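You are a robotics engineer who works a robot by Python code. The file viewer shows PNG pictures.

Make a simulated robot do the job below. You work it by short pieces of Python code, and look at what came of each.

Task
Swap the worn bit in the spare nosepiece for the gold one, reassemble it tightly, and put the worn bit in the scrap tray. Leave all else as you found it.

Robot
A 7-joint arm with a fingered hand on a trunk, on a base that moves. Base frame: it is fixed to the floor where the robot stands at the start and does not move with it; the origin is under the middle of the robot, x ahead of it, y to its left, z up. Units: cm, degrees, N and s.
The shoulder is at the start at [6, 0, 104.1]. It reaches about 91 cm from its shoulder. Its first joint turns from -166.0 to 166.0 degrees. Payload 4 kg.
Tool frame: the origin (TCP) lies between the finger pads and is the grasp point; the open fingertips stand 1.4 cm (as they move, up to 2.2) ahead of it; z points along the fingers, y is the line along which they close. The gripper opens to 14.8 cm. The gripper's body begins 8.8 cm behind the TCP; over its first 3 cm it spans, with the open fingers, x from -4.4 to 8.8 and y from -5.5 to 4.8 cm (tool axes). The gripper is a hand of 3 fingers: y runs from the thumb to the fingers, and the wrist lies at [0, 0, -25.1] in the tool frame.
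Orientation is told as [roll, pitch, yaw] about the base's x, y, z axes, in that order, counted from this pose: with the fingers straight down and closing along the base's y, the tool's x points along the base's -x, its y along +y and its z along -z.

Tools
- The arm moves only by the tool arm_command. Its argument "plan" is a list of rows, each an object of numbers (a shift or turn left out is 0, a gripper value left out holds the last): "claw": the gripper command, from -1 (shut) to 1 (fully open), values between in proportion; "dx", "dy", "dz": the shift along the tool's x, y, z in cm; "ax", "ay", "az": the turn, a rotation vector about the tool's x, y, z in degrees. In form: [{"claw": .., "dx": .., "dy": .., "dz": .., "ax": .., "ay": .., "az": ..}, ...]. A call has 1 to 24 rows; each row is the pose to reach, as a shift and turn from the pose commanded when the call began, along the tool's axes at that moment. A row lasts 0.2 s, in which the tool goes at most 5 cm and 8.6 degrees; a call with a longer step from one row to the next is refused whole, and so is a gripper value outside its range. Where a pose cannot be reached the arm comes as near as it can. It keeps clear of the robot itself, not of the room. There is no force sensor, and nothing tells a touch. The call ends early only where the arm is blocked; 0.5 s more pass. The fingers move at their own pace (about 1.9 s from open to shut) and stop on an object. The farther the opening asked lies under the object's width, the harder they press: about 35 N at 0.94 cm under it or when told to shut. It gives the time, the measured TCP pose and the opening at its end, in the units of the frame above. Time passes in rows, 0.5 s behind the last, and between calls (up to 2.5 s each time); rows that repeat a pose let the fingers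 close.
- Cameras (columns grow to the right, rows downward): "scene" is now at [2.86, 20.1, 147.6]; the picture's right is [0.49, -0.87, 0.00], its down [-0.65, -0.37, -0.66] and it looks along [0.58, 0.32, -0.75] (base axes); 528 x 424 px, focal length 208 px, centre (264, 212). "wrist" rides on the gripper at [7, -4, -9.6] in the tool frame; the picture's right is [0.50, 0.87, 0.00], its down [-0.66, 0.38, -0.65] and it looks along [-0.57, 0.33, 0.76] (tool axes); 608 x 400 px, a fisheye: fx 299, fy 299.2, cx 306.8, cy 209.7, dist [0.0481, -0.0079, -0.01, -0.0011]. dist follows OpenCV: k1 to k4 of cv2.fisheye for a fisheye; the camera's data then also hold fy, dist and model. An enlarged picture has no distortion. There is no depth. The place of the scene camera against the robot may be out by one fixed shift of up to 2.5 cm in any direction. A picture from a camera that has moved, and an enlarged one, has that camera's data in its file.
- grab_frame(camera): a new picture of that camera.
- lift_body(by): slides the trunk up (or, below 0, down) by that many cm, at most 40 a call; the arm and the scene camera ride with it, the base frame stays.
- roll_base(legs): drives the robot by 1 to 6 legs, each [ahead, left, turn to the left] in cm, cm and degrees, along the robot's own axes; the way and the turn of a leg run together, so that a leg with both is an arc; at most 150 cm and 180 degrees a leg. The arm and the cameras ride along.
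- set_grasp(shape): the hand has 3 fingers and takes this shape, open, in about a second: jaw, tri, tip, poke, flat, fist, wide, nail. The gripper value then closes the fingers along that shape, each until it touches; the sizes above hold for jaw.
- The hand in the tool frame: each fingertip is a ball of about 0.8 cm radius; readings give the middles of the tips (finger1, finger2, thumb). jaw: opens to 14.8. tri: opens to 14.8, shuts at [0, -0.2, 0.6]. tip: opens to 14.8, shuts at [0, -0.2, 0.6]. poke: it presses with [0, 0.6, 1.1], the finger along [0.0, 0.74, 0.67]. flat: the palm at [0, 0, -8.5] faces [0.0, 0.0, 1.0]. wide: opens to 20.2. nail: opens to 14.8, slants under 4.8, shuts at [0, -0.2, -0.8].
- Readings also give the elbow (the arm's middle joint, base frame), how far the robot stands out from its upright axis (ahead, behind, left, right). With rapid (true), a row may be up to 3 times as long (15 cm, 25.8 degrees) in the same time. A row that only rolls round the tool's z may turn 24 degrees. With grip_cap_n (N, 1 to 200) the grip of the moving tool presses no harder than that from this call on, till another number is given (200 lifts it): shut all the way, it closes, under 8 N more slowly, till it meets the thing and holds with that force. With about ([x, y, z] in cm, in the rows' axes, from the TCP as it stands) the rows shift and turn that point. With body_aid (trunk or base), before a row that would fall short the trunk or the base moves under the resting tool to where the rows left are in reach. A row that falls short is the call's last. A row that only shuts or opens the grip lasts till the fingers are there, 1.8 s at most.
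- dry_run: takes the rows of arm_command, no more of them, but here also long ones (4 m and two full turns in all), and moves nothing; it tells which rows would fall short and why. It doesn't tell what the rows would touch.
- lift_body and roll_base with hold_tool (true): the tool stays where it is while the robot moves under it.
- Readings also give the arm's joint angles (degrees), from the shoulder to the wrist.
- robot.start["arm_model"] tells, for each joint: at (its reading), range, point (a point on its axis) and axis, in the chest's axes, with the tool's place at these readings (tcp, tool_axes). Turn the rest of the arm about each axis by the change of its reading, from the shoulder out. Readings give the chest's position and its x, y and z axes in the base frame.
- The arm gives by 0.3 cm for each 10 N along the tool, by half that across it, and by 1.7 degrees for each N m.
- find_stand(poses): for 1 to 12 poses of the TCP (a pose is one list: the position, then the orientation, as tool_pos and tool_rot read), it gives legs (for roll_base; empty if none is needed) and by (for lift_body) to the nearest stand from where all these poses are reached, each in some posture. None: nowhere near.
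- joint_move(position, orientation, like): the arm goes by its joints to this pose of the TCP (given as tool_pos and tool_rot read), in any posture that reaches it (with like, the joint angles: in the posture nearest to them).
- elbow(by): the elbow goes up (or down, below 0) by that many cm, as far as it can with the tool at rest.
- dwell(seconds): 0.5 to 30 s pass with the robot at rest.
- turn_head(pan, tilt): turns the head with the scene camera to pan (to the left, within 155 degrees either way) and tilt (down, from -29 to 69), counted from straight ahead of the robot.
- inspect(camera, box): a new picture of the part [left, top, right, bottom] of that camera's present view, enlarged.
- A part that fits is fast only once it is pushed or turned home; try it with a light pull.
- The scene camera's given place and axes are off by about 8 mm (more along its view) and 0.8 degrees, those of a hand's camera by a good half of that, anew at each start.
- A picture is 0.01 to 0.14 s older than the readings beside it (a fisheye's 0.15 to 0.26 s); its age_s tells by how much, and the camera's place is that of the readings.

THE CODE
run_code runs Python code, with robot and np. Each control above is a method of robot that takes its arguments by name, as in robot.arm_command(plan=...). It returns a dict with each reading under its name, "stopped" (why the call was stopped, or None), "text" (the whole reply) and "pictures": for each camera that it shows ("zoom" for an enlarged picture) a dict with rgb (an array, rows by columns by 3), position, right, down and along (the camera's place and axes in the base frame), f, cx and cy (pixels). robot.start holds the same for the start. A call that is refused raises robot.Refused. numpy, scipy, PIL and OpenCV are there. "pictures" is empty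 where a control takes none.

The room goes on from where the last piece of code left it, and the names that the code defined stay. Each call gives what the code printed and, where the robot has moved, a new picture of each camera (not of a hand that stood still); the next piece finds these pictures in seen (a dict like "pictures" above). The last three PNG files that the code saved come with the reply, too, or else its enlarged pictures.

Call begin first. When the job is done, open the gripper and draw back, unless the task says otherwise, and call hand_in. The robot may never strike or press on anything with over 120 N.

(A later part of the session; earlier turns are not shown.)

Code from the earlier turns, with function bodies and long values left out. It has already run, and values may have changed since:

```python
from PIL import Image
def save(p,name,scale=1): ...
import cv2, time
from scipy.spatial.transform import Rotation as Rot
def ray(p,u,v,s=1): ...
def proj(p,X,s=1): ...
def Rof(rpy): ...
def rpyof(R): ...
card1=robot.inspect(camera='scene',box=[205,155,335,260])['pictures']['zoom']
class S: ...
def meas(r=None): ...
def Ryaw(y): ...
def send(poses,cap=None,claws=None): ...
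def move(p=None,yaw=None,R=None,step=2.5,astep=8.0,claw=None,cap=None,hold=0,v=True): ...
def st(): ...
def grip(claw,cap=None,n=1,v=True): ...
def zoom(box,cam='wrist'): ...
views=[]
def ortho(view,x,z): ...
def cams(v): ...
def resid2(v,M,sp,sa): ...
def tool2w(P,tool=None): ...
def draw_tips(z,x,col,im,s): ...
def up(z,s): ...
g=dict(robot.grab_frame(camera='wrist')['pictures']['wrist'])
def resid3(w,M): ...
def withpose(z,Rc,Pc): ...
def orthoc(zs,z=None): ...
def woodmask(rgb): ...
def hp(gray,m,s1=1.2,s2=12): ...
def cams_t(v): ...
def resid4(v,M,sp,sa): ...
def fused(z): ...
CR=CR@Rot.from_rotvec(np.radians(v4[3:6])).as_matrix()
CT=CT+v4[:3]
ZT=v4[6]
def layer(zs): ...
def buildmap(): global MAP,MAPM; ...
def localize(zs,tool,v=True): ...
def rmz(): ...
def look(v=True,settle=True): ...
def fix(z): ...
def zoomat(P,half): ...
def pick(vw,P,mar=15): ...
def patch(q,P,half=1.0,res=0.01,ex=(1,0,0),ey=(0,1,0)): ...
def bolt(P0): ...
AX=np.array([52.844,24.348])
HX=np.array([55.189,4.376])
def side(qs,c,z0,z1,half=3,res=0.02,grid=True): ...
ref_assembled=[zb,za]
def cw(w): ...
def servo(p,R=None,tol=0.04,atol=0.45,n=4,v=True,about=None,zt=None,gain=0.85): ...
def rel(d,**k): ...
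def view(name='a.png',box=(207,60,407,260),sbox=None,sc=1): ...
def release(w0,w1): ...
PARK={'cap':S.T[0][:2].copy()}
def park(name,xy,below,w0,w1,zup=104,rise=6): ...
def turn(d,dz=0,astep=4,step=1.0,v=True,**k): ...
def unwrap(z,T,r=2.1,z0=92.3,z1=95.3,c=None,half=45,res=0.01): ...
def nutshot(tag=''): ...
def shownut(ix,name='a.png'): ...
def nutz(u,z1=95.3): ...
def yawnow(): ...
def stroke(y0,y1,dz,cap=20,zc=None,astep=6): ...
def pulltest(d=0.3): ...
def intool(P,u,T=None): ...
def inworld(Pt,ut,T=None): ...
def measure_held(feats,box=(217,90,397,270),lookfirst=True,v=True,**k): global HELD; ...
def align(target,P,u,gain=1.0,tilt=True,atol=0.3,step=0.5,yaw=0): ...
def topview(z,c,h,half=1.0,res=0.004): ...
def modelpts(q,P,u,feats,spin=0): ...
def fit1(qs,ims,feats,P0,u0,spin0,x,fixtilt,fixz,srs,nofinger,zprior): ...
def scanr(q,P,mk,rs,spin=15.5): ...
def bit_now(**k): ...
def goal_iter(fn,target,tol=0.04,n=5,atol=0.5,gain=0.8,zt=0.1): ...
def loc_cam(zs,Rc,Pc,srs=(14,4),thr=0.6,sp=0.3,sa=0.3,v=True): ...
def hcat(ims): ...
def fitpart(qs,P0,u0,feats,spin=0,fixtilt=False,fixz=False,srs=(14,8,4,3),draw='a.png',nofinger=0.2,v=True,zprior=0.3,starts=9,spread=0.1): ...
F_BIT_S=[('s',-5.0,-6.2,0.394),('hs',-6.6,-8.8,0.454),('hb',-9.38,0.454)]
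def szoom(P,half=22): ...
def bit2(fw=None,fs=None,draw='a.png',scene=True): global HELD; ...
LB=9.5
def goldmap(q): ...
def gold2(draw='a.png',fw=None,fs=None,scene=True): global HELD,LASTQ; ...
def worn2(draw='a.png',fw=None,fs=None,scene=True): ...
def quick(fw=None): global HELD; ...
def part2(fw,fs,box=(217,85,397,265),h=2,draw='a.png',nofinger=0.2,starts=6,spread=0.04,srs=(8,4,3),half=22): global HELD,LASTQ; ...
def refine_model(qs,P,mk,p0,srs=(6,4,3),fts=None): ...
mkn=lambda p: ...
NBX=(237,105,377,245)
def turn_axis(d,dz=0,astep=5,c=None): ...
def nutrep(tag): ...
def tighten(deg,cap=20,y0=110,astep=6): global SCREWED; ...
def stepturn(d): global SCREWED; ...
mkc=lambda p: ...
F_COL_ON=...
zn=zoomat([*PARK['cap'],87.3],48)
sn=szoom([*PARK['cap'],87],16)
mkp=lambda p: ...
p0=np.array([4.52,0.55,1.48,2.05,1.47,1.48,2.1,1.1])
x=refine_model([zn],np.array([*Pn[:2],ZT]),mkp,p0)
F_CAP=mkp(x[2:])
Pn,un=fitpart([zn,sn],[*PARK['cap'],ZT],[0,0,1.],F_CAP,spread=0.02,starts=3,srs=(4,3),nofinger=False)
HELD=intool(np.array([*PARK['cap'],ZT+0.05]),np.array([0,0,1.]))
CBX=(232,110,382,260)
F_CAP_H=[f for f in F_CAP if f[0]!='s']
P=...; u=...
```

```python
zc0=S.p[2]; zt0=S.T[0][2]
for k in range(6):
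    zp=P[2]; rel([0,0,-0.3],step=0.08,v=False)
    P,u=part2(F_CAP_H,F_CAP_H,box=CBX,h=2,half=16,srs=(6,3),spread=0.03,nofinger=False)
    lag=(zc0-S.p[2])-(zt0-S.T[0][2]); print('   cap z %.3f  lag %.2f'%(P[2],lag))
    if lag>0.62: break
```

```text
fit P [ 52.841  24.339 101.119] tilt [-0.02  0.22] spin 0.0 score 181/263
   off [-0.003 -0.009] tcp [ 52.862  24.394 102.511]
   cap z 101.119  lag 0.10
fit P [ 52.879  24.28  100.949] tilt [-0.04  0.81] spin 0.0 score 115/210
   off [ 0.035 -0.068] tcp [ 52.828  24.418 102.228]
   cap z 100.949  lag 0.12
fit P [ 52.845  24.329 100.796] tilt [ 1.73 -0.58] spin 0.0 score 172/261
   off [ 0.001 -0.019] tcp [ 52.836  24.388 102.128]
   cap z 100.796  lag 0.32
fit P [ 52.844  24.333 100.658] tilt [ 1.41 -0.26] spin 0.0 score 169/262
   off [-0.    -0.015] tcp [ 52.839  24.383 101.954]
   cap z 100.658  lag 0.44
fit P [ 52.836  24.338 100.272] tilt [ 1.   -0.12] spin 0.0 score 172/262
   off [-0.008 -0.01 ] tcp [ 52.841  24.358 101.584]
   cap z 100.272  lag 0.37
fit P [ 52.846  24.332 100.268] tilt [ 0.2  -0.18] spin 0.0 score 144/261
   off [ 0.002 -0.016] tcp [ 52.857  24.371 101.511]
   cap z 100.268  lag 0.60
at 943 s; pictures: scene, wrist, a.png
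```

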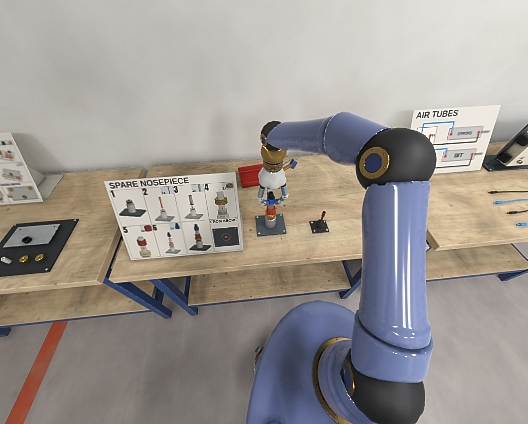

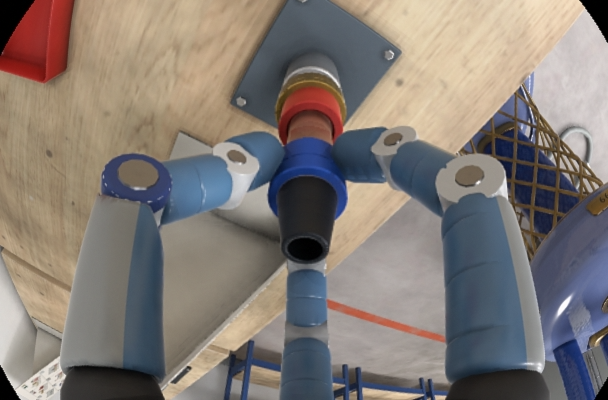

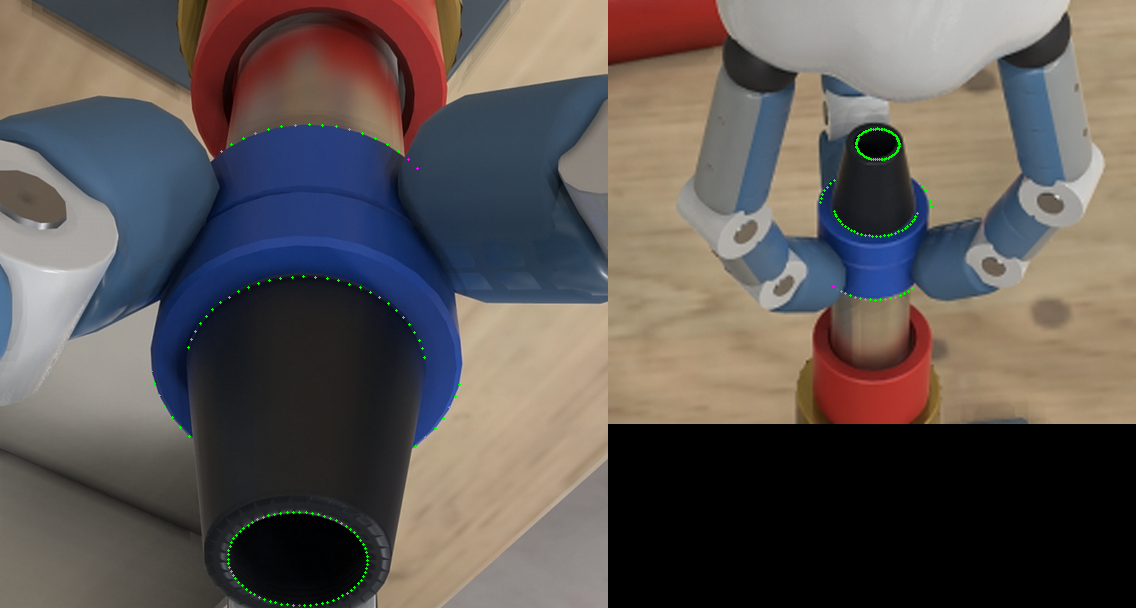

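```python
rel([0,0,0.75],step=0.1,v=False); P,u=part2(F_CAP_H,F_CAP_H,box=CBX,h=2,half=16,srs=(8,4,3),spread=0.04,nofinger=False,draw=None); print('lag',(zc0-S.p[2])-(zt0-S.T[0][2]))
rel([0,0,-0.7],step=0.1,v=False); P,u=part2(F_CAP_H,F_CAP_H,box=CBX,h=2,half=16,srs=(8,4,3),spread=0.04,nofinger=False,draw=None); print('lag',(zc0-S.p[2])-(zt0-S.T[0][2]))
rel([0,0,0.35],step=0.1,v=False); release(2.6,5.4); rel([0,0,8],step=0.8,v=False)
move([47,13,109],yaw=15,v=False); grip(cw(10),n=1,v=False); move([46.3,12.05,102.1],yaw=15,v=False); look()
za=zoomat([*AX,99],75); zb=zoomat([*AX,90],60)
im,_,_=side([zb,za],AX,88,106,half=2.6,res=0.02); im0,_,_=side(ref_assembled,AX,88,106,half=2.6,res=0.02); Image.fromarray(hcat([im0,im])).save('a.png')
for q in (ref_assembled[1],za): fitpart(q,[*AX,100.28],[0,0,1.],F_CAP,fixtilt=True,nofinger=False,spread=0.02,starts=3,srs=(5,3),draw=None)
```

```text
fit P [ 52.848  24.339 100.262] tilt [ 0.09 -0.06] spin 0.0 score 187/263
   off [ 0.004 -0.009] tcp [ 52.863  24.379 101.62 ]
lag -0.04009290553578637
fit P [ 52.845  24.332 100.264] tilt [ 0.04 -0.06] spin 0.0 score 155/256
   off [ 0.001 -0.016] tcp [ 52.847  24.373 101.508]
lag 0.5474199734726994
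t 950.9 pos [ 52.76  24.56 101.17] rot [-0.6, -1.2, 107.8] err [ 0.062 -0.001 -0.026] [ 0.01  0.09 -0.21] w 5.41 q7 -155.0
loc n 563 med 0.0024 pos [ 46.345  11.96  102.159] rpy [-0.08 -0.18 14.9 ] vs reading [ 0.058 -0.066  0.103]
fit P [ 52.758  24.221 100.344] tilt [-0. -0.] spin 0.0 score 121/181
fit P [ 52.737  24.2   100.32 ] tilt [-0. -0.] spin 0.0 score 115/181
at 959 s; pictures: scene, wrist, a.png
```

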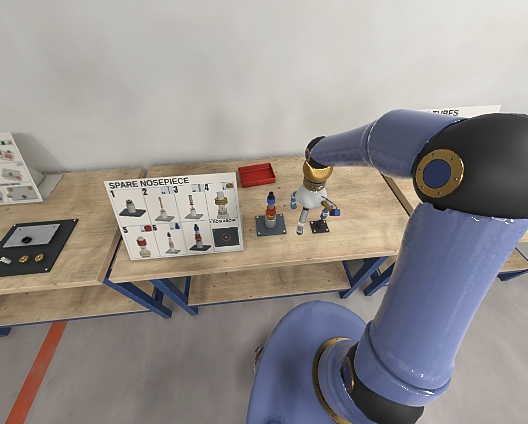

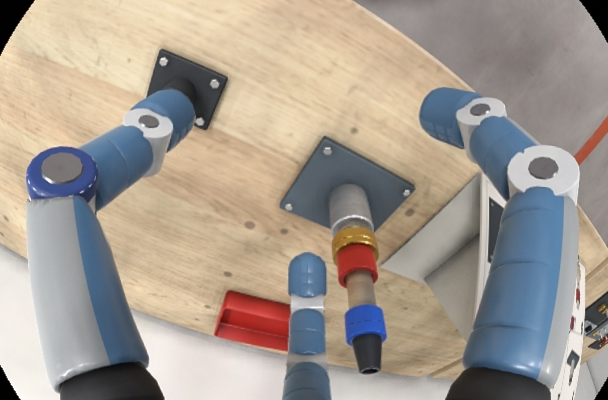

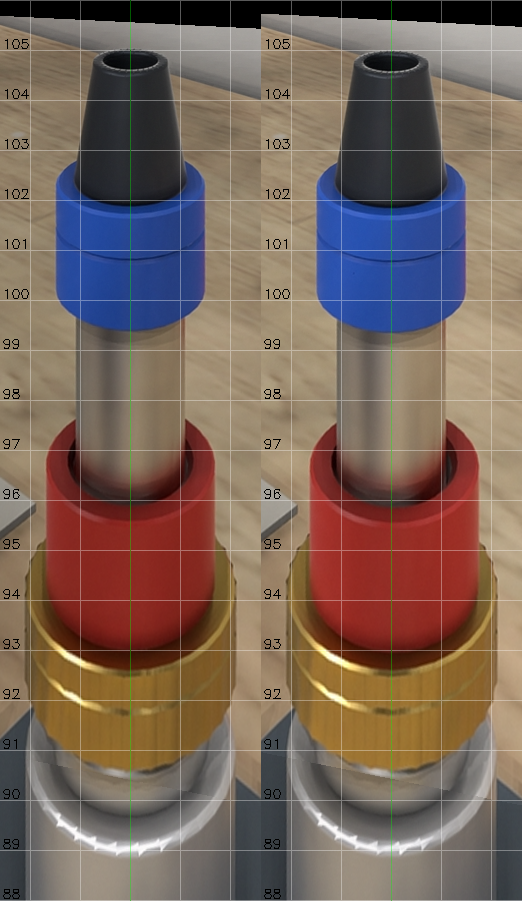

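```python
zt_=zoomat([79.5,35.5,87],60); st_s=szoom([79.5,35.5,87],24); rmz()
def tv(q,h): 
    im=patch(q,[79.5,35.5,h],12,0.04)[::-1].copy(); return im
# rim height from two views
best=[]
for h in np.arange(87.6,89.0,0.1):
    a,b=tv(zt_,h).astype(float),tv(st_s,h).astype(float)
    best.append(h)
Image.fromarray(hcat([tv(zt_,88.3),tv(st_s,88.3)])).save('a.png')
# finger hinge discs (finger1, gripping the bit): rays onto the finger's side plane
gq=withpose(g,CR,CT); e=np.array([np.cos(np.radians(30)),np.sin(np.radians(30)),0]); nrm=np.array([e[1],-e[0],0])
for px in ((372,150),(441,183),(500,375)):
    o,d=ray(gq,*px); t=(0.85-o@nrm)/(d@nrm); X=o+t*d; print('rho,z',X@e,X[2])
```

```text
rho,z 2.9416769875997146 -1.0091386206680557
rho,z 4.315992278221914 -3.792860591730191
rho,z 3.9134127633100935 -8.381851855907565
at 959 s; pictures: a.png
```

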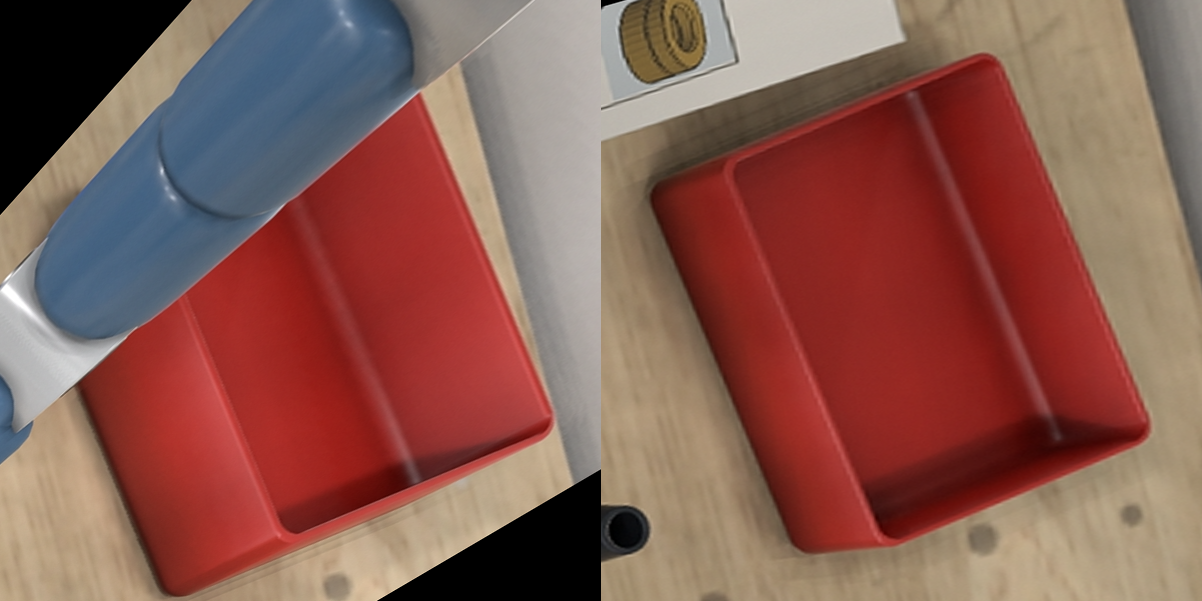

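```python
TCN=np.array([81.05,35.6]); ta=np.radians(22); TS=np.array([np.cos(ta),np.sin(ta)]); TL=np.array([-TS[1],TS[0]])
def Rtilt(az,t,roll=0):
    a=np.radians(az); t=np.radians(t); z=np.array([np.sin(t)*np.cos(a),np.sin(t)*np.sin(a),-np.cos(t)])
    y=-np.array([np.cos(t)*np.cos(a),np.cos(t)*np.sin(a),np.sin(t)])  # thumb (-y) on top
    return np.stack([np.cross(y,z),y,z],1)@Rot.from_euler('z',roll,degrees=True).as_matrix()
def handpts():
    out=[]
    for op in (0,0.9):
        ch=np.array([[1.15+op,0.5,.85],[2.9+0.7*op,-1,.95],[4.3+0.2*op,-3.8,1.05],[3.9,-8.4,1.1]])
        for an in (30,150,270):
            for a,b in zip(ch[:-1],ch[1:]):
                for s in np.linspace(0,1,5):
                    c=a+(b-a)*s; out.append([c[0]*np.cos(np.radians(an)),c[0]*np.sin(np.radians(an)),c[1],c[2]])
    for z in (-13.5,-16,-19,-22,-25): out.append([0,0,z,5.3])
    out.append([7,-4,-10,2.2]); return np.array(out)
HP=handpts()
def clear(p,R):
    W=HP[:,:3]@R.T+p; s=np.abs((W[:,:2]-TCN)@TS)-5.75; l=np.abs((W[:,:2]-TCN)@TL)-8.15
    dh=np.where((s<0)&(l<0),np.minimum(-s,-l),np.hypot(np.maximum(s,0),np.maximum(l,0)))
    dt=np.hypot(np.maximum(dh-0.15,0),np.maximum(W[:,2]-88.3,0))-HP[:,3]
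    dn=np.hypot(np.linalg.norm(W[:,:2]-AX,axis=1),np.maximum(W[:,2]-104.8,0))-2.1-HP[:,3]
    return dt.min(),(W[:,2]-HP[:,3]-85.4).min(),dn.min()
res=[]
for az in range(40,100,5):
  for t in range(55,80,2):
    R=Rtilt(az,t)
    for s in np.arange(-2,4.6,0.5):
      for l in np.arange(0,7.1,0.5):
        tip=np.array([*(TCN+s*TS+l*TL),85.85]); p=tip-8.6*R[:,2]
        hd=tip[:2]-9.5*np.array([np.cos(np.radians(az)),np.sin(np.radians(az))])
        if abs((hd-TCN)@TS)>4.2 or abs((hd-TCN)@TL)>6.6: continue
        w=p-25.1*R[:,2]; d=np.linalg.norm(w-[6,0,107])
        if d>64.5: continue
        c=clear(p,R)
        if min(c[:2])>0.6 and c[2]>5: res.append((t,az,s,l,round(d,1),np.round(c,2).tolist(),w.round(1).tolist()))
res.sort(key=lambda r:(-r[0],r[4])); 
for r_ in res[:6]: print(r_)
print(len(res)); print([r_ for r_ in res if r_[0]==res[0][0]-2][:4])
```

```text
(57, 55, np.float64(4.5), np.float64(6.0), np.float64(63.9), [0.62, 3.15, 7.3], [66.8, 19.7, 104.2])
(57, 55, np.float64(4.5), np.float64(6.5), np.float64(63.9), [0.62, 3.15, 6.98], [66.6, 20.2, 104.2])
(57, 55, np.float64(4.5), np.float64(7.0), np.float64(63.9), [0.62, 3.15, 6.68], [66.4, 20.6, 104.2])
(57, 55, np.float64(4.5), np.float64(5.0), np.float64(64.0), [0.62, 3.15, 7.96], [67.1, 18.8, 104.2])
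(57, 55, np.float64(4.5), np.float64(5.5), np.float64(64.0), [0.62, 3.15, 7.63], [67.0, 19.2, 104.2])
(57, 55, np.float64(4.5), np.float64(4.0), np.float64(64.1), [0.62, 3.15, 8.66], [67.5, 17.8, 104.2])
44
[(55, 50, np.float64(4.5), np.float64(5.0), np.float64(63.1), [0.86, 3.41, 5.89], [65.6, 20.8, 105.2]), (55, 50, np.float64(4.5), np.float64(5.5), np.float64(63.1), [0.86, 3.41, 5.59], [65.4, 21.2, 105.2]), (55, 50, np.float64(4.5), np.float64(6.0), np.float64(63.1), [0.86, 3.41, 5.31], [65.2, 21.7, 105.2]), (55, 50, np.float64(4.5), np.float64(6.5), np.float64(63.1), [0.86, 3.41, 5.04], [65.0, 22.2, 105.2])]
at 959 s; pictures: none, as the robot has not moved
```

```python
grip(cw(3.4),n=1,v=False); move([*HX,100],yaw=15,v=False); look()
zt2=zoomat([*HX,93],40); rmz()
Pg,ug=fitpart(zt2,[*HX,95.2],[0,0,1.],[('h',0,0.456),('s',-0.2,-2.3,0.625),('s',-3.9,-6.2,0.394)],spin=26,nofinger=2,starts=8,spread=0.08,draw='b.png',zprior=0.02)
tgt=Pg-1.3*ug; rel([*(tgt[:2]-S.T[0][:2]),94.4-S.T[0][2]],step=0.8,v=False); servo([*tgt[:2],94.4],Ryaw(15),tol=0.06,n=3,gain=0.7)
grip(cw(2.0),n=2,v=False); grip(-1,cap=20,n=3); look(); HELD=intool(Pg+[0,0,0.12],ug)
rel([0,0,4.5],step=0.35,v=False)
F_BIT=[('h',0,0.456),('s',-0.2,-0.6,0.625),('s',-4.0,-6.2,0.394),('hs',-6.6,-8.9,0.454),('hb',-9.4,0.454)]; BB=(247,95,367,225)
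look(v=False); P,u=inworld(*HELD); zz=fix(zoom(BB)); ss=szoom(P-7*u); rmz()
P,u=fitpart([zz,ss],P,u,[F_BIT,F_BIT_S],spin=S.spin,nofinger=2,starts=12,spread=0.1,srs=(14,7,3)); HELD=intool(P,u); print(HELD,P-LB*u)
RF=Rtilt(55,57,-120); TIPF=np.array([*(TCN+4.2*TS+4.0*TL),85.9]); PF=TIPF-8.5*RF[:,2]; print(PF,rpyof(RF),clear(PF,RF))
def rows_of(poses):
    out=[]
    for p,R in poses:
        d=S.R.T@(p-S.p); a=Rot.from_matrix(S.R.T@R).as_rotvec(degrees=True); out.append(dict(dx=d[0],dy=d[1],dz=d[2],ax=a[0],ay=a[1],az=a[2]))
    return [{k:float(v_) for k,v_ in r_.items()} for r_ in out]
WAY=[(np.array([55,4,106.]),Ryaw(15)),(np.array([57,4,106.]),Ryaw(-40)),(np.array([58,4,106.]),Ryaw(-95)),(np.array([68,13,104.]),Rtilt(55,30,-120)),(np.array([75,22,101.]),Rtilt(55,57,-120)),(PF+[0,0,7],RF),(PF,RF)]
print(robot.dry_run(plan=rows_of(WAY))['text'])
```

```text
loc n 454 med 0.0024 pos [ 54.946   4.22  100.168] rpy [-0.09 -0.17 14.9 ] vs reading [-0.092  0.023  0.046]
fit P [55.148  4.349 95.22 ] tilt [0.23 0.22] spin 28.0 score 137/156
  servo 0 err [-0.225 -0.093 -0.009] [0.05 0.18 0.11]
  servo 1 err [-0.139 -0.078  0.01 ] [0.04 0.19 0.11]
  servo 2 err [-0.018  0.036  0.009] [0.04 0.19 0.1 ]
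t 969.2 pos [55.24  4.26 94.41] rot [0.0, -0.1, 14.9] err [ 0.108 -0.121  0.178] [ 0.03 -0.1  -0.1 ] w 1.97 q7 -91.5
  tips [[0.79, 0.51, 0.26], [-0.96, 0.47, 0.31], [0.05, -1.32, 0.29]]
loc n 342 med 0.0026 pos [55.164  4.306 94.38 ] rpy [-0.11 -0.16 14.9 ] vs reading [-0.102  0.071  0.07 ]
fit P [55.271  4.241 99.779] tilt [ 0.12 -2.72] spin 27.7 score 250/282
(array([-0.046, -0.224, -0.883]), array([ 0.007, -0.048, -0.999])) [55.25   4.692 90.29 ]
[79.357 35.043 90.529] [ 37.594  46.578 -78.33 ] (np.float64(0.4964820397534564), np.float64(3.147474947976164), np.float64(8.470225479050832))
every row is in reach
fingertips at the last pose, as now bent (base frame): [[79.9, 35.6, 91.1], [80.1, 34.3, 90.0], [78.5, 35.5, 89.8]]
at 973 s; pictures: scene, wrist, b.png, a.png
```

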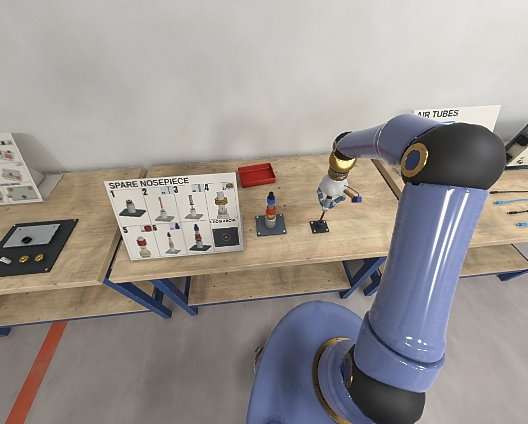

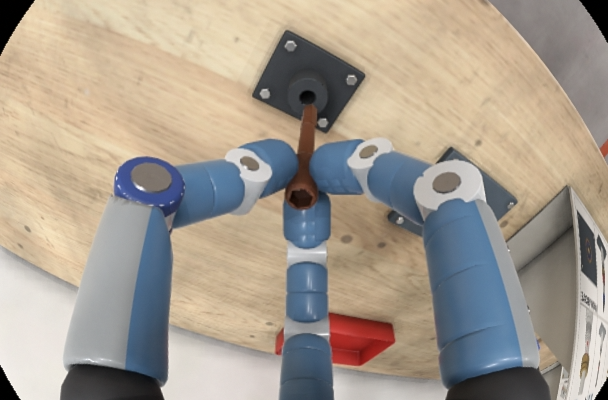

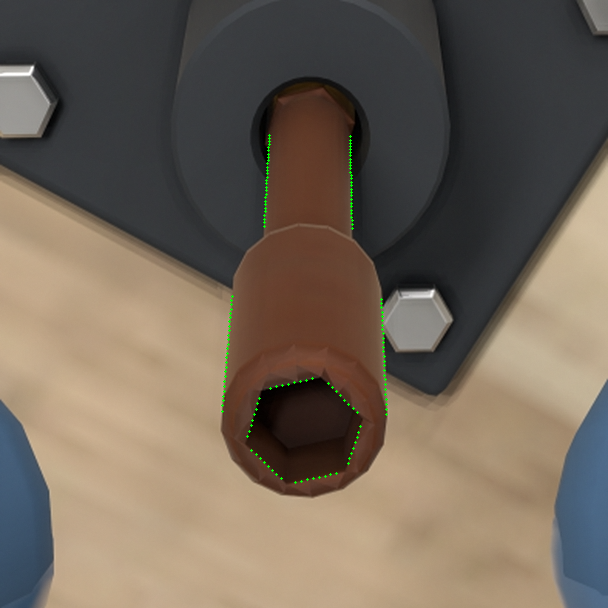

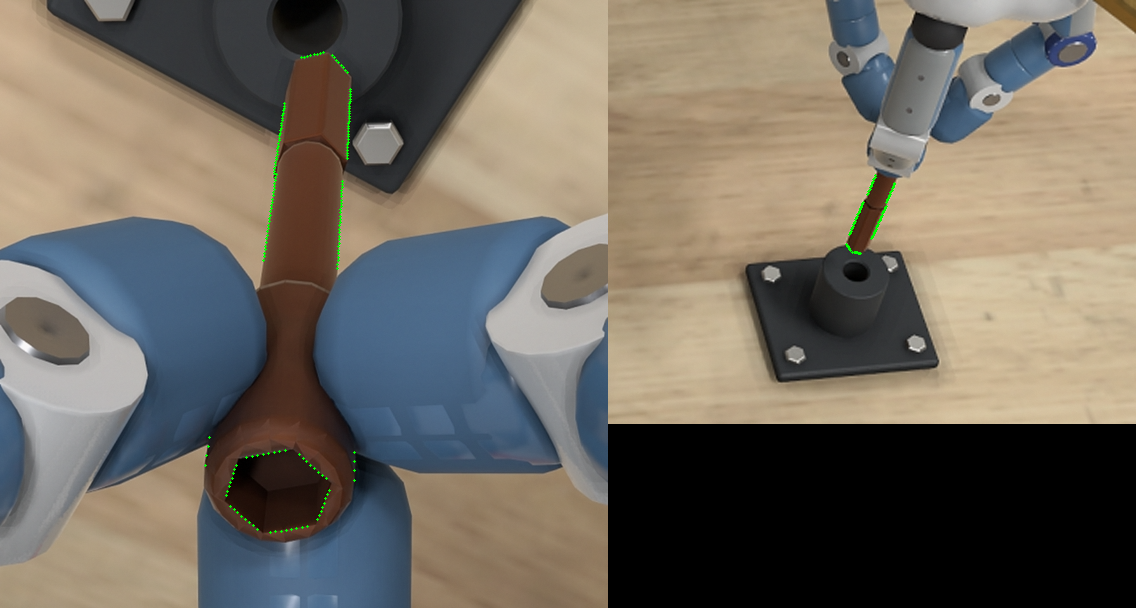

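```python
for p,R in WAY[:5]:
    r=move(p,R=R,step=1.8,astep=6)
    if r['stopped']: break
print(S.last['text'])
save(zoom([220,110,400,255],'scene'),'a.png',1.5); rmz()
```

```text
t 974.6 pos [ 54.97   4.15 106.24] rot [0.0, -0.1, 14.9] err [-0.03  0.15  0.24] [ 0.03 -0.1  -0.1 ] w 2.0 q7 -94.7
t 976.9 pos [ 56.93   4.03 106.07] rot [-0.2, 0.1, -40.3] err [-0.07  0.03  0.07] [-0.09  0.21 -0.3 ] w 2.0 q7 -44.0
t 979.3 pos [ 57.95   3.96 106.28] rot [0.0, -0.3, -95.3] err [-0.05 -0.04  0.28] [-0.3   0.03 -0.3 ] w 2.0 q7 6.6
t 981.4 pos [ 67.93  12.88 104.35] rot [16.2, 25.4, -91.8] err [-0.07 -0.12  0.35] [-0.26 -0.08 -0.53] w 1.97 q7 -7.6
t 983.4 pos [ 75.29  21.91 101.1 ] rot [37.8, 46.4, -78.4] err [ 0.29 -0.09  0.1 ] [-0.15 -0.17 -0.22] w 1.97 q7 -38.3
time_s: 983.4
tool_pos: [75.29, 21.91, 101.1]
tool_rot: [37.8, 46.4, -78.4]
width: 1.97
shape: jaw
fingertips: [[0.78, 0.63, 0.29], [-1.04, 0.59, 0.3], [-0.06, -1.17, 0.26]]
joint angles: [12.5, 56.9, 30.3, 73.6, 50.1, 26.9, -38.3]
elbow: [35.74, -5.0, 129.62]
joints allow a turn about the tool's z of: [220.0, -210.0]
trunk travel left (down, up): [-57.6, 1.4]
robot x, y, heading: [0.13, 0.03, -0.1]
stands out: [77.8, 28.5, 33.9, 26.1]
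chest position: [0.05, -0.02, 113.92]
chest axes: [[1.0, 0.0, -0.0002], [0.0, 1.0, -0.0001], [0.0002, 0.0001, 1.0]]
head pan, tilt: [10.1, 52.1]
at 983 s; pictures: scene, wrist, a.png
```

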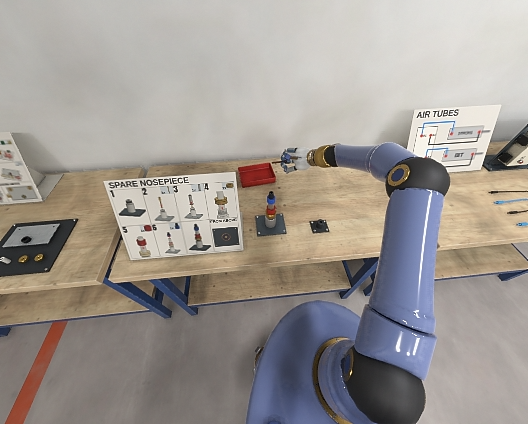

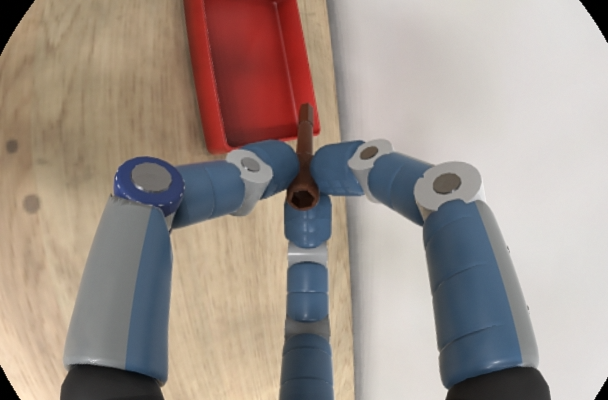

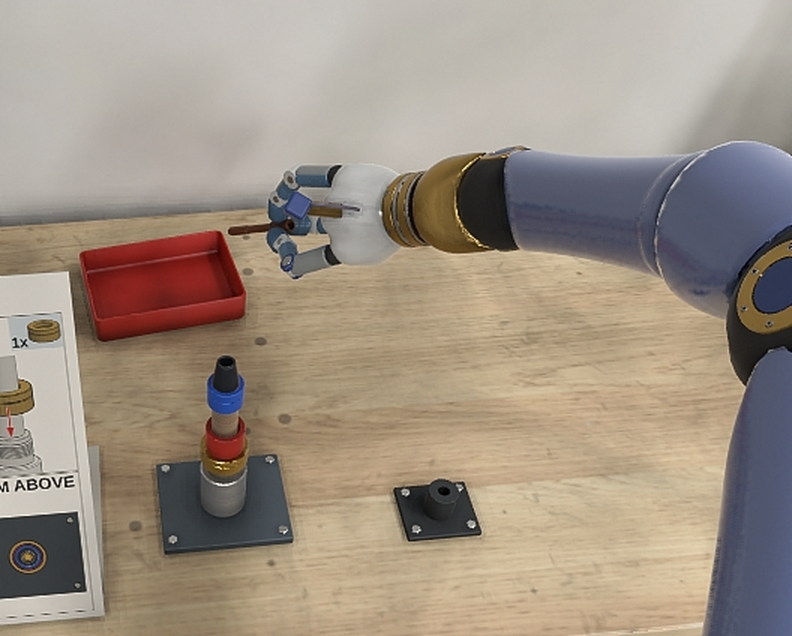

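```python
def armclear():
    p,R=meas(); w=p-25.1*R[:,2]; e=np.array(S.last['elbow']); s=np.linspace(0,1,50)[:,None]; L=np.vstack([e+(w-e)*s,w+(p-w)*s])
    d=np.hypot(np.linalg.norm(L[:,:2]-AX,axis=1),np.maximum(L[:,2]-104.8,0)); print('elbow',e,'wrist',w.round(1),'axis-to-nosepiece',d.min().round(1),'q',S.last['joint angles'])
def bit_tray():
    global HELD
    S.last=robot.dwell(seconds=0.5); zz=zoom(BB); S.T=fused(zz); zz=fix(zz); P,u=inworld(*HELD); ss=szoom(P-5*u,22); rmz()
    best=None
    for sp in (0,20,40):
        Pq,uq=fitpart(zz,P,u,[f for f in F_BIT if f[0]!='hb'],spin=sp,nofinger=2,starts=4,spread=0.08,srs=(12,6,3),v=False,draw=None,zprior=0.05)
        if best is None or S.score>best[0]: best=(S.score,Pq,uq)
    _,P,u=best; HELD=intool(P,u); tip=P-LB*u
    print('score %.2f'%best[0],'tip',tip,'tray s,l',((tip[:2]-TCN)@TS).round(2),((tip[:2]-TCN)@TL).round(2),'hand clear',np.round(clear(*S.T),2))
    im=np.ascontiguousarray(ss['rgb'].astype(np.uint8))
    for X in (P,tip): cv2.circle(im,tuple(np.round(proj(ss,X)).astype(int).tolist()),3,(0,255,0),1)
    Image.fromarray(hcat([zoom((187,20,427,260))['rgb'],cv2.resize(im,(757,608))])).save('a.png'); rmz()
    return tip,u
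r=move(PF+[0,0,7],R=RF,step=1.5); armclear()
r=move(PF+[0,0,3.5],R=RF,step=0.7); armclear(); tip,u=bit_tray()
```

```text
t 985.8 pos [79.39 34.95 97.48] rot [37.5, 46.3, -78.4] err [ 0.033 -0.093 -0.049] [-0.29  0.01 -0.  ] w 1.97 q7 -19.7
elbow [ 38.31   6.64 121.22] wrist [ 67.3  17.8 111.2] axis-to-nosepiece 14.8 q [-9.3, 71.8, 19.0, 44.4, 44.6, 28.8, -19.7]
t 987.0 pos [79.5  34.98 93.92] rot [37.7, 46.4, -78.4] err [ 0.143 -0.063 -0.109] [-0.16 -0.11 -0.15] w 1.97 q7 -22.9
elbow [ 38.87   6.73 118.7 ] wrist [ 67.4  17.8 107.6] axis-to-nosepiece 13.1 q [-8.9, 76.0, 20.8, 42.5, 45.0, 27.4, -22.9]
score 0.90 tip [83.757 40.784 89.168] tray s,l 4.45 3.79 hand clear [3.89 6.63 8.89]
at 988 s; pictures: scene, wrist, a.png
```

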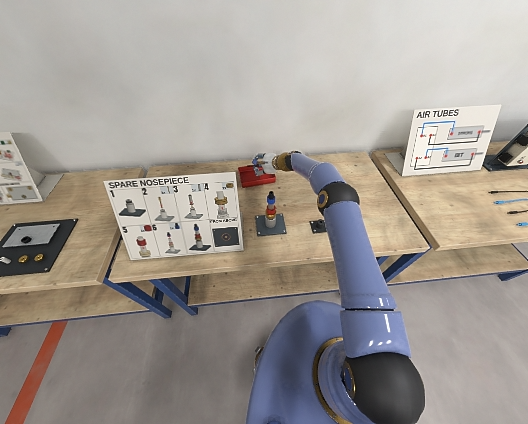

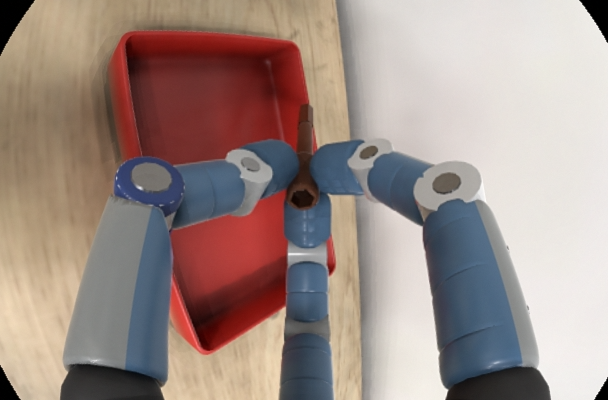

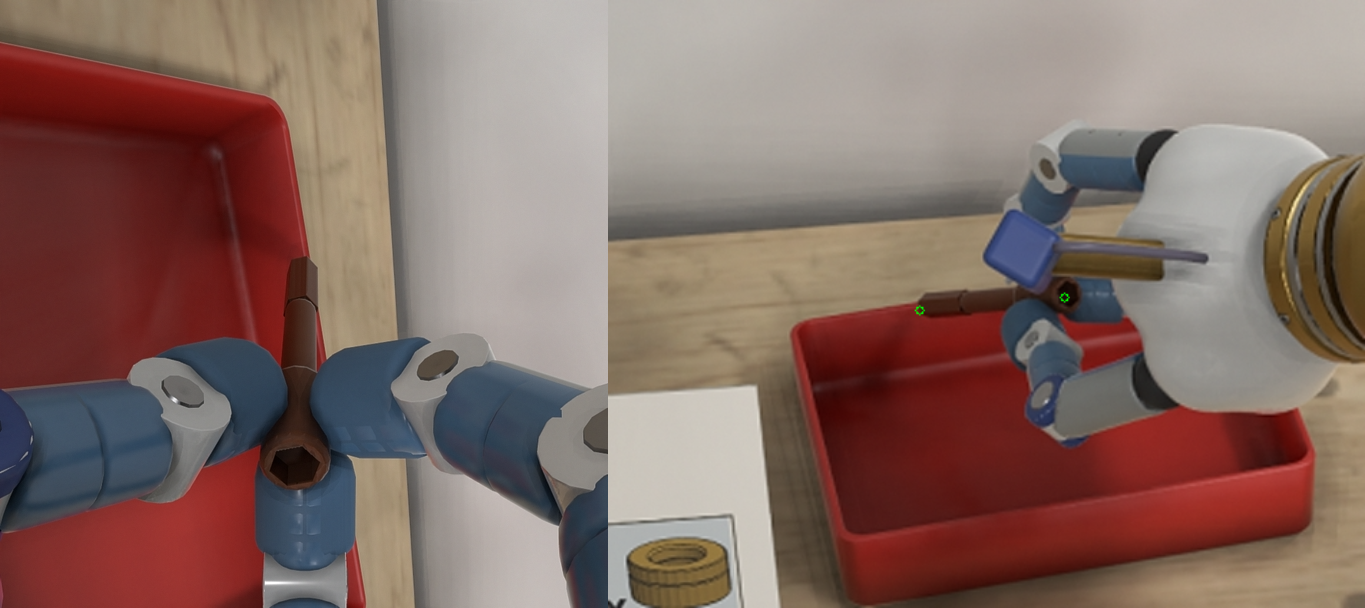

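```python
rel([*(-0.3*TS),-2.3],step=0.4,v=False); armclear(); tip,u=bit_tray()
rel([0,0,86.05-tip[2]],step=0.2,v=False); armclear(); tip,u=bit_tray(); st()
```

```text
elbow [ 38.85   6.16 117.62] wrist [ 67.1  17.6 105.4] axis-to-nosepiece 12.4 q [-8.1, 78.2, 22.8, 42.9, 45.5, 25.9, -26.1]
score 0.94 tip [83.457 40.576 86.883] tray s,l 4.1 3.71 hand clear [1.56 4.33 8.39]
elbow [ 39.11   6.28 116.51] wrist [ 67.1  17.6 104.6] axis-to-nosepiece 12.2 q [-8.1, 79.3, 23.1, 42.1, 45.5, 25.7, -26.7]
score 0.91 tip [83.5   40.613 85.993] tray s,l 4.15 3.73 hand clear [0.73 3.47 8.36]
t 991.4 pos [79.24 34.8  90.91] rot [37.8, 46.3, -78.3] err [ 0.161 -0.13   0.013] [-0.24 -0.2  -0.12] w 1.93 q7 -26.7
at 991 s; pictures: scene, wrist, a.png
```

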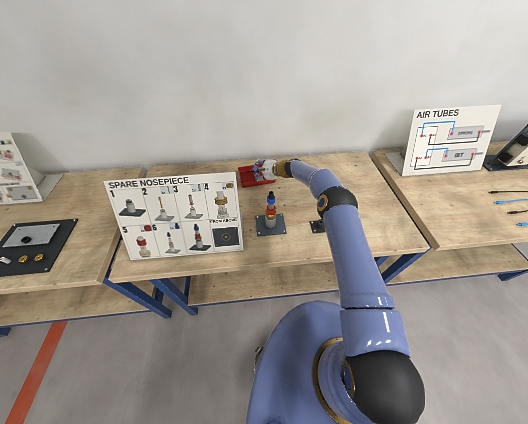

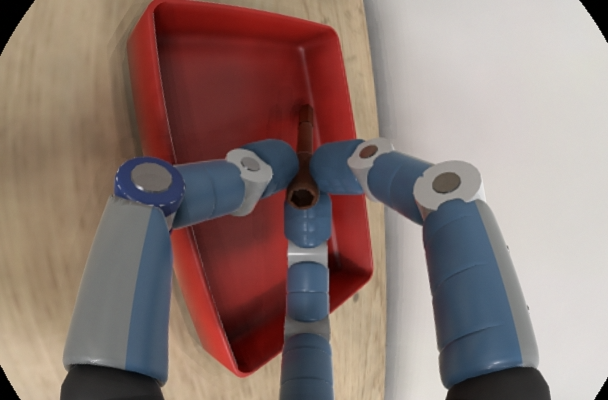

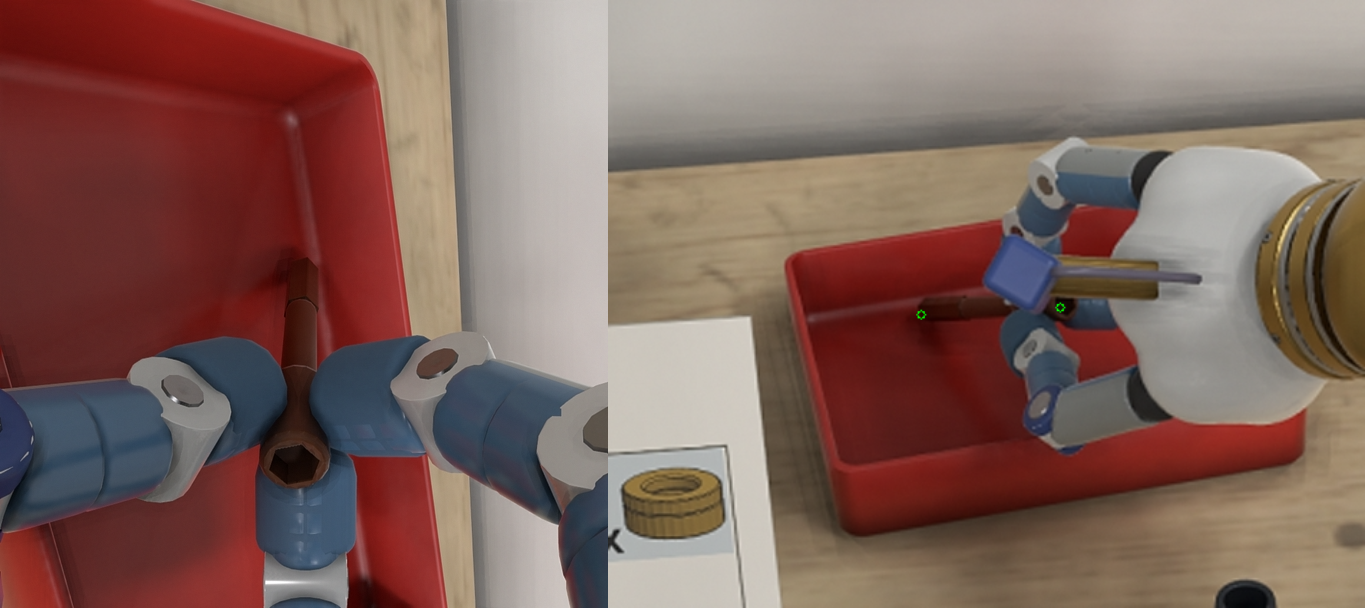

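```python
rel([0,0,-0.2],step=0.1,v=False)
ws=np.linspace(0.7,3.0,12); send([(S.p.copy(),S.R.copy())]*15,claws=[cw(w) for w in ws]+[cw(3.0)]*3); st()
a=zoom((147,20,427,300))['rgb']
rel([0,0,7],step=0.7,v=False); armclear(); S.last=robot.dwell(seconds=1.0)
b=zoom((107,0,407,300))['rgb']; rmz(); Image.fromarray(hcat([a,b])).save('a.png')
```

```text
t 995.7 pos [79.16 34.97 90.78] rot [37.9, 46.5, -78.2] err [0.081 0.04  0.083] [-0.03 -0.22 -0.09] w 2.99 q7 -26.7
elbow [ 38.54   5.94 121.32] wrist [ 67.2  17.6 111.4] axis-to-nosepiece 15.1 q [-8.6, 71.0, 20.1, 45.9, 44.1, 27.9, -20.2]
at 999 s; pictures: scene, wrist, a.png
```

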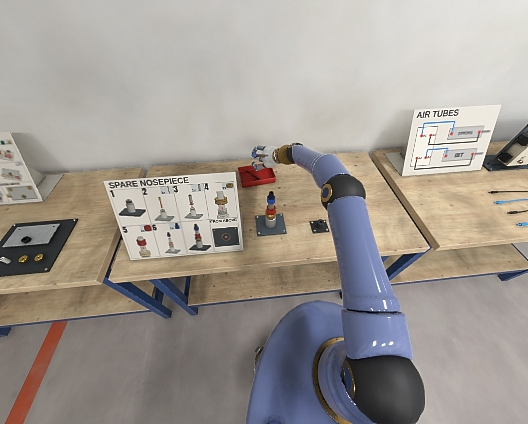

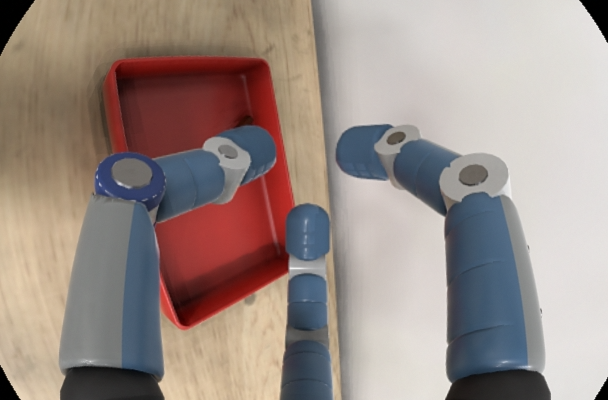

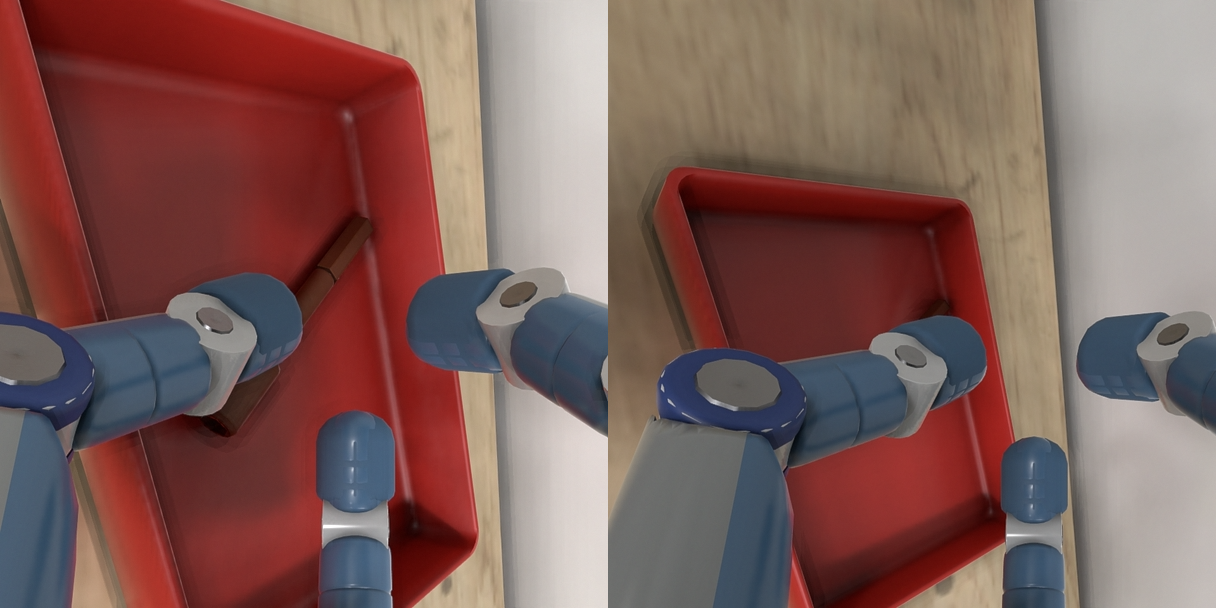

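```python
for p,R in WAY[4::-1]:
    r=move(p+np.array([0,0,3]),R=R,step=2.2,astep=7,v=False)
    if r['stopped']: break
# look down the nozzle: put the camera over the axis
move([55,8,116],yaw=15,v=False); grip(1.0,n=1,v=False)
Rv=Rof([0,0,0]); ctr=np.array([*AX,124.0])-Rv@CT; ctr[1]-=0; print(ctr)
move([ctr[0],20,119],yaw=0,v=False); move([ctr[0],ctr[1],119],yaw=0,v=False); look()
zn=zoomat([*AX,104],14)
move([50,10,119],yaw=0,v=False); move([36,-10,116],yaw=0); S.last=robot.dwell(seconds=1.0)
fin=zoom([205,155,335,260],'scene'); tr=zoom([232,158,284,196],'scene'); rmz()
Image.fromarray(hcat([card1['rgb'],fin['rgb']])).save('a.png'); Image.fromarray(hcat([zn['rgb'],tr['rgb']])).save('b.png')
```

```text
[ 58.847  27.69  114.544]
loc n 417 med 0.0021 pos [ 58.816  26.608 118.879] rpy [-0.34  0.02 -0.16] vs reading [-0.03  -0.156  0.054]
t 1019.7 pos [ 35.67 -10.79 116.01] rot [0.1, -0.2, -0.3] err [-0.33 -0.79  0.01] [ 0.1 -0.2 -0.3] w 14.79 q7 -109.7
at 1021 s; pictures: scene, wrist, a.png, b.png
```

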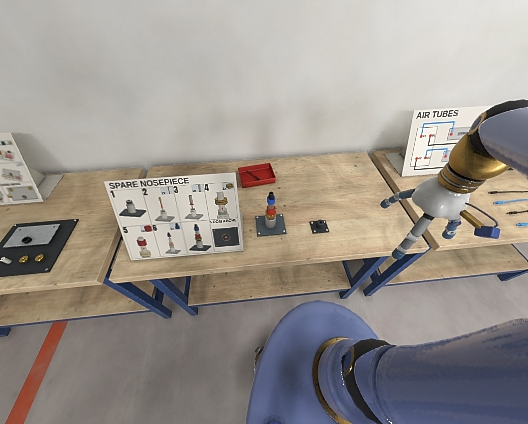

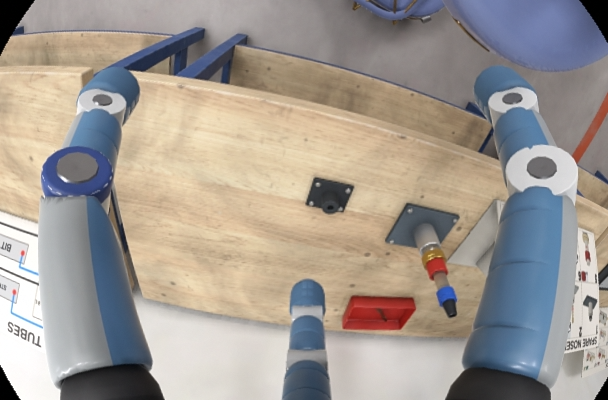

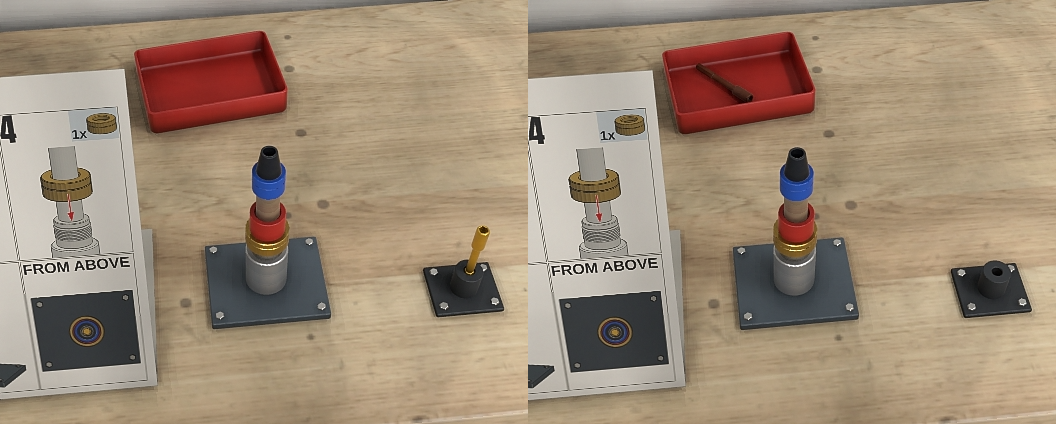

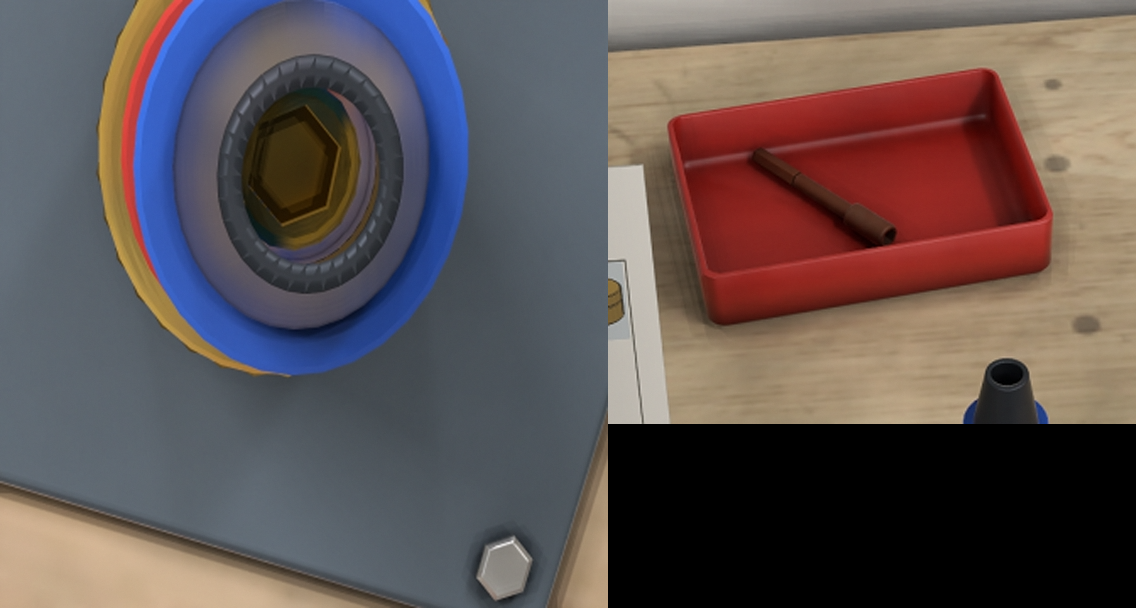

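Request:
hand_in()

```text
Handed in.
```

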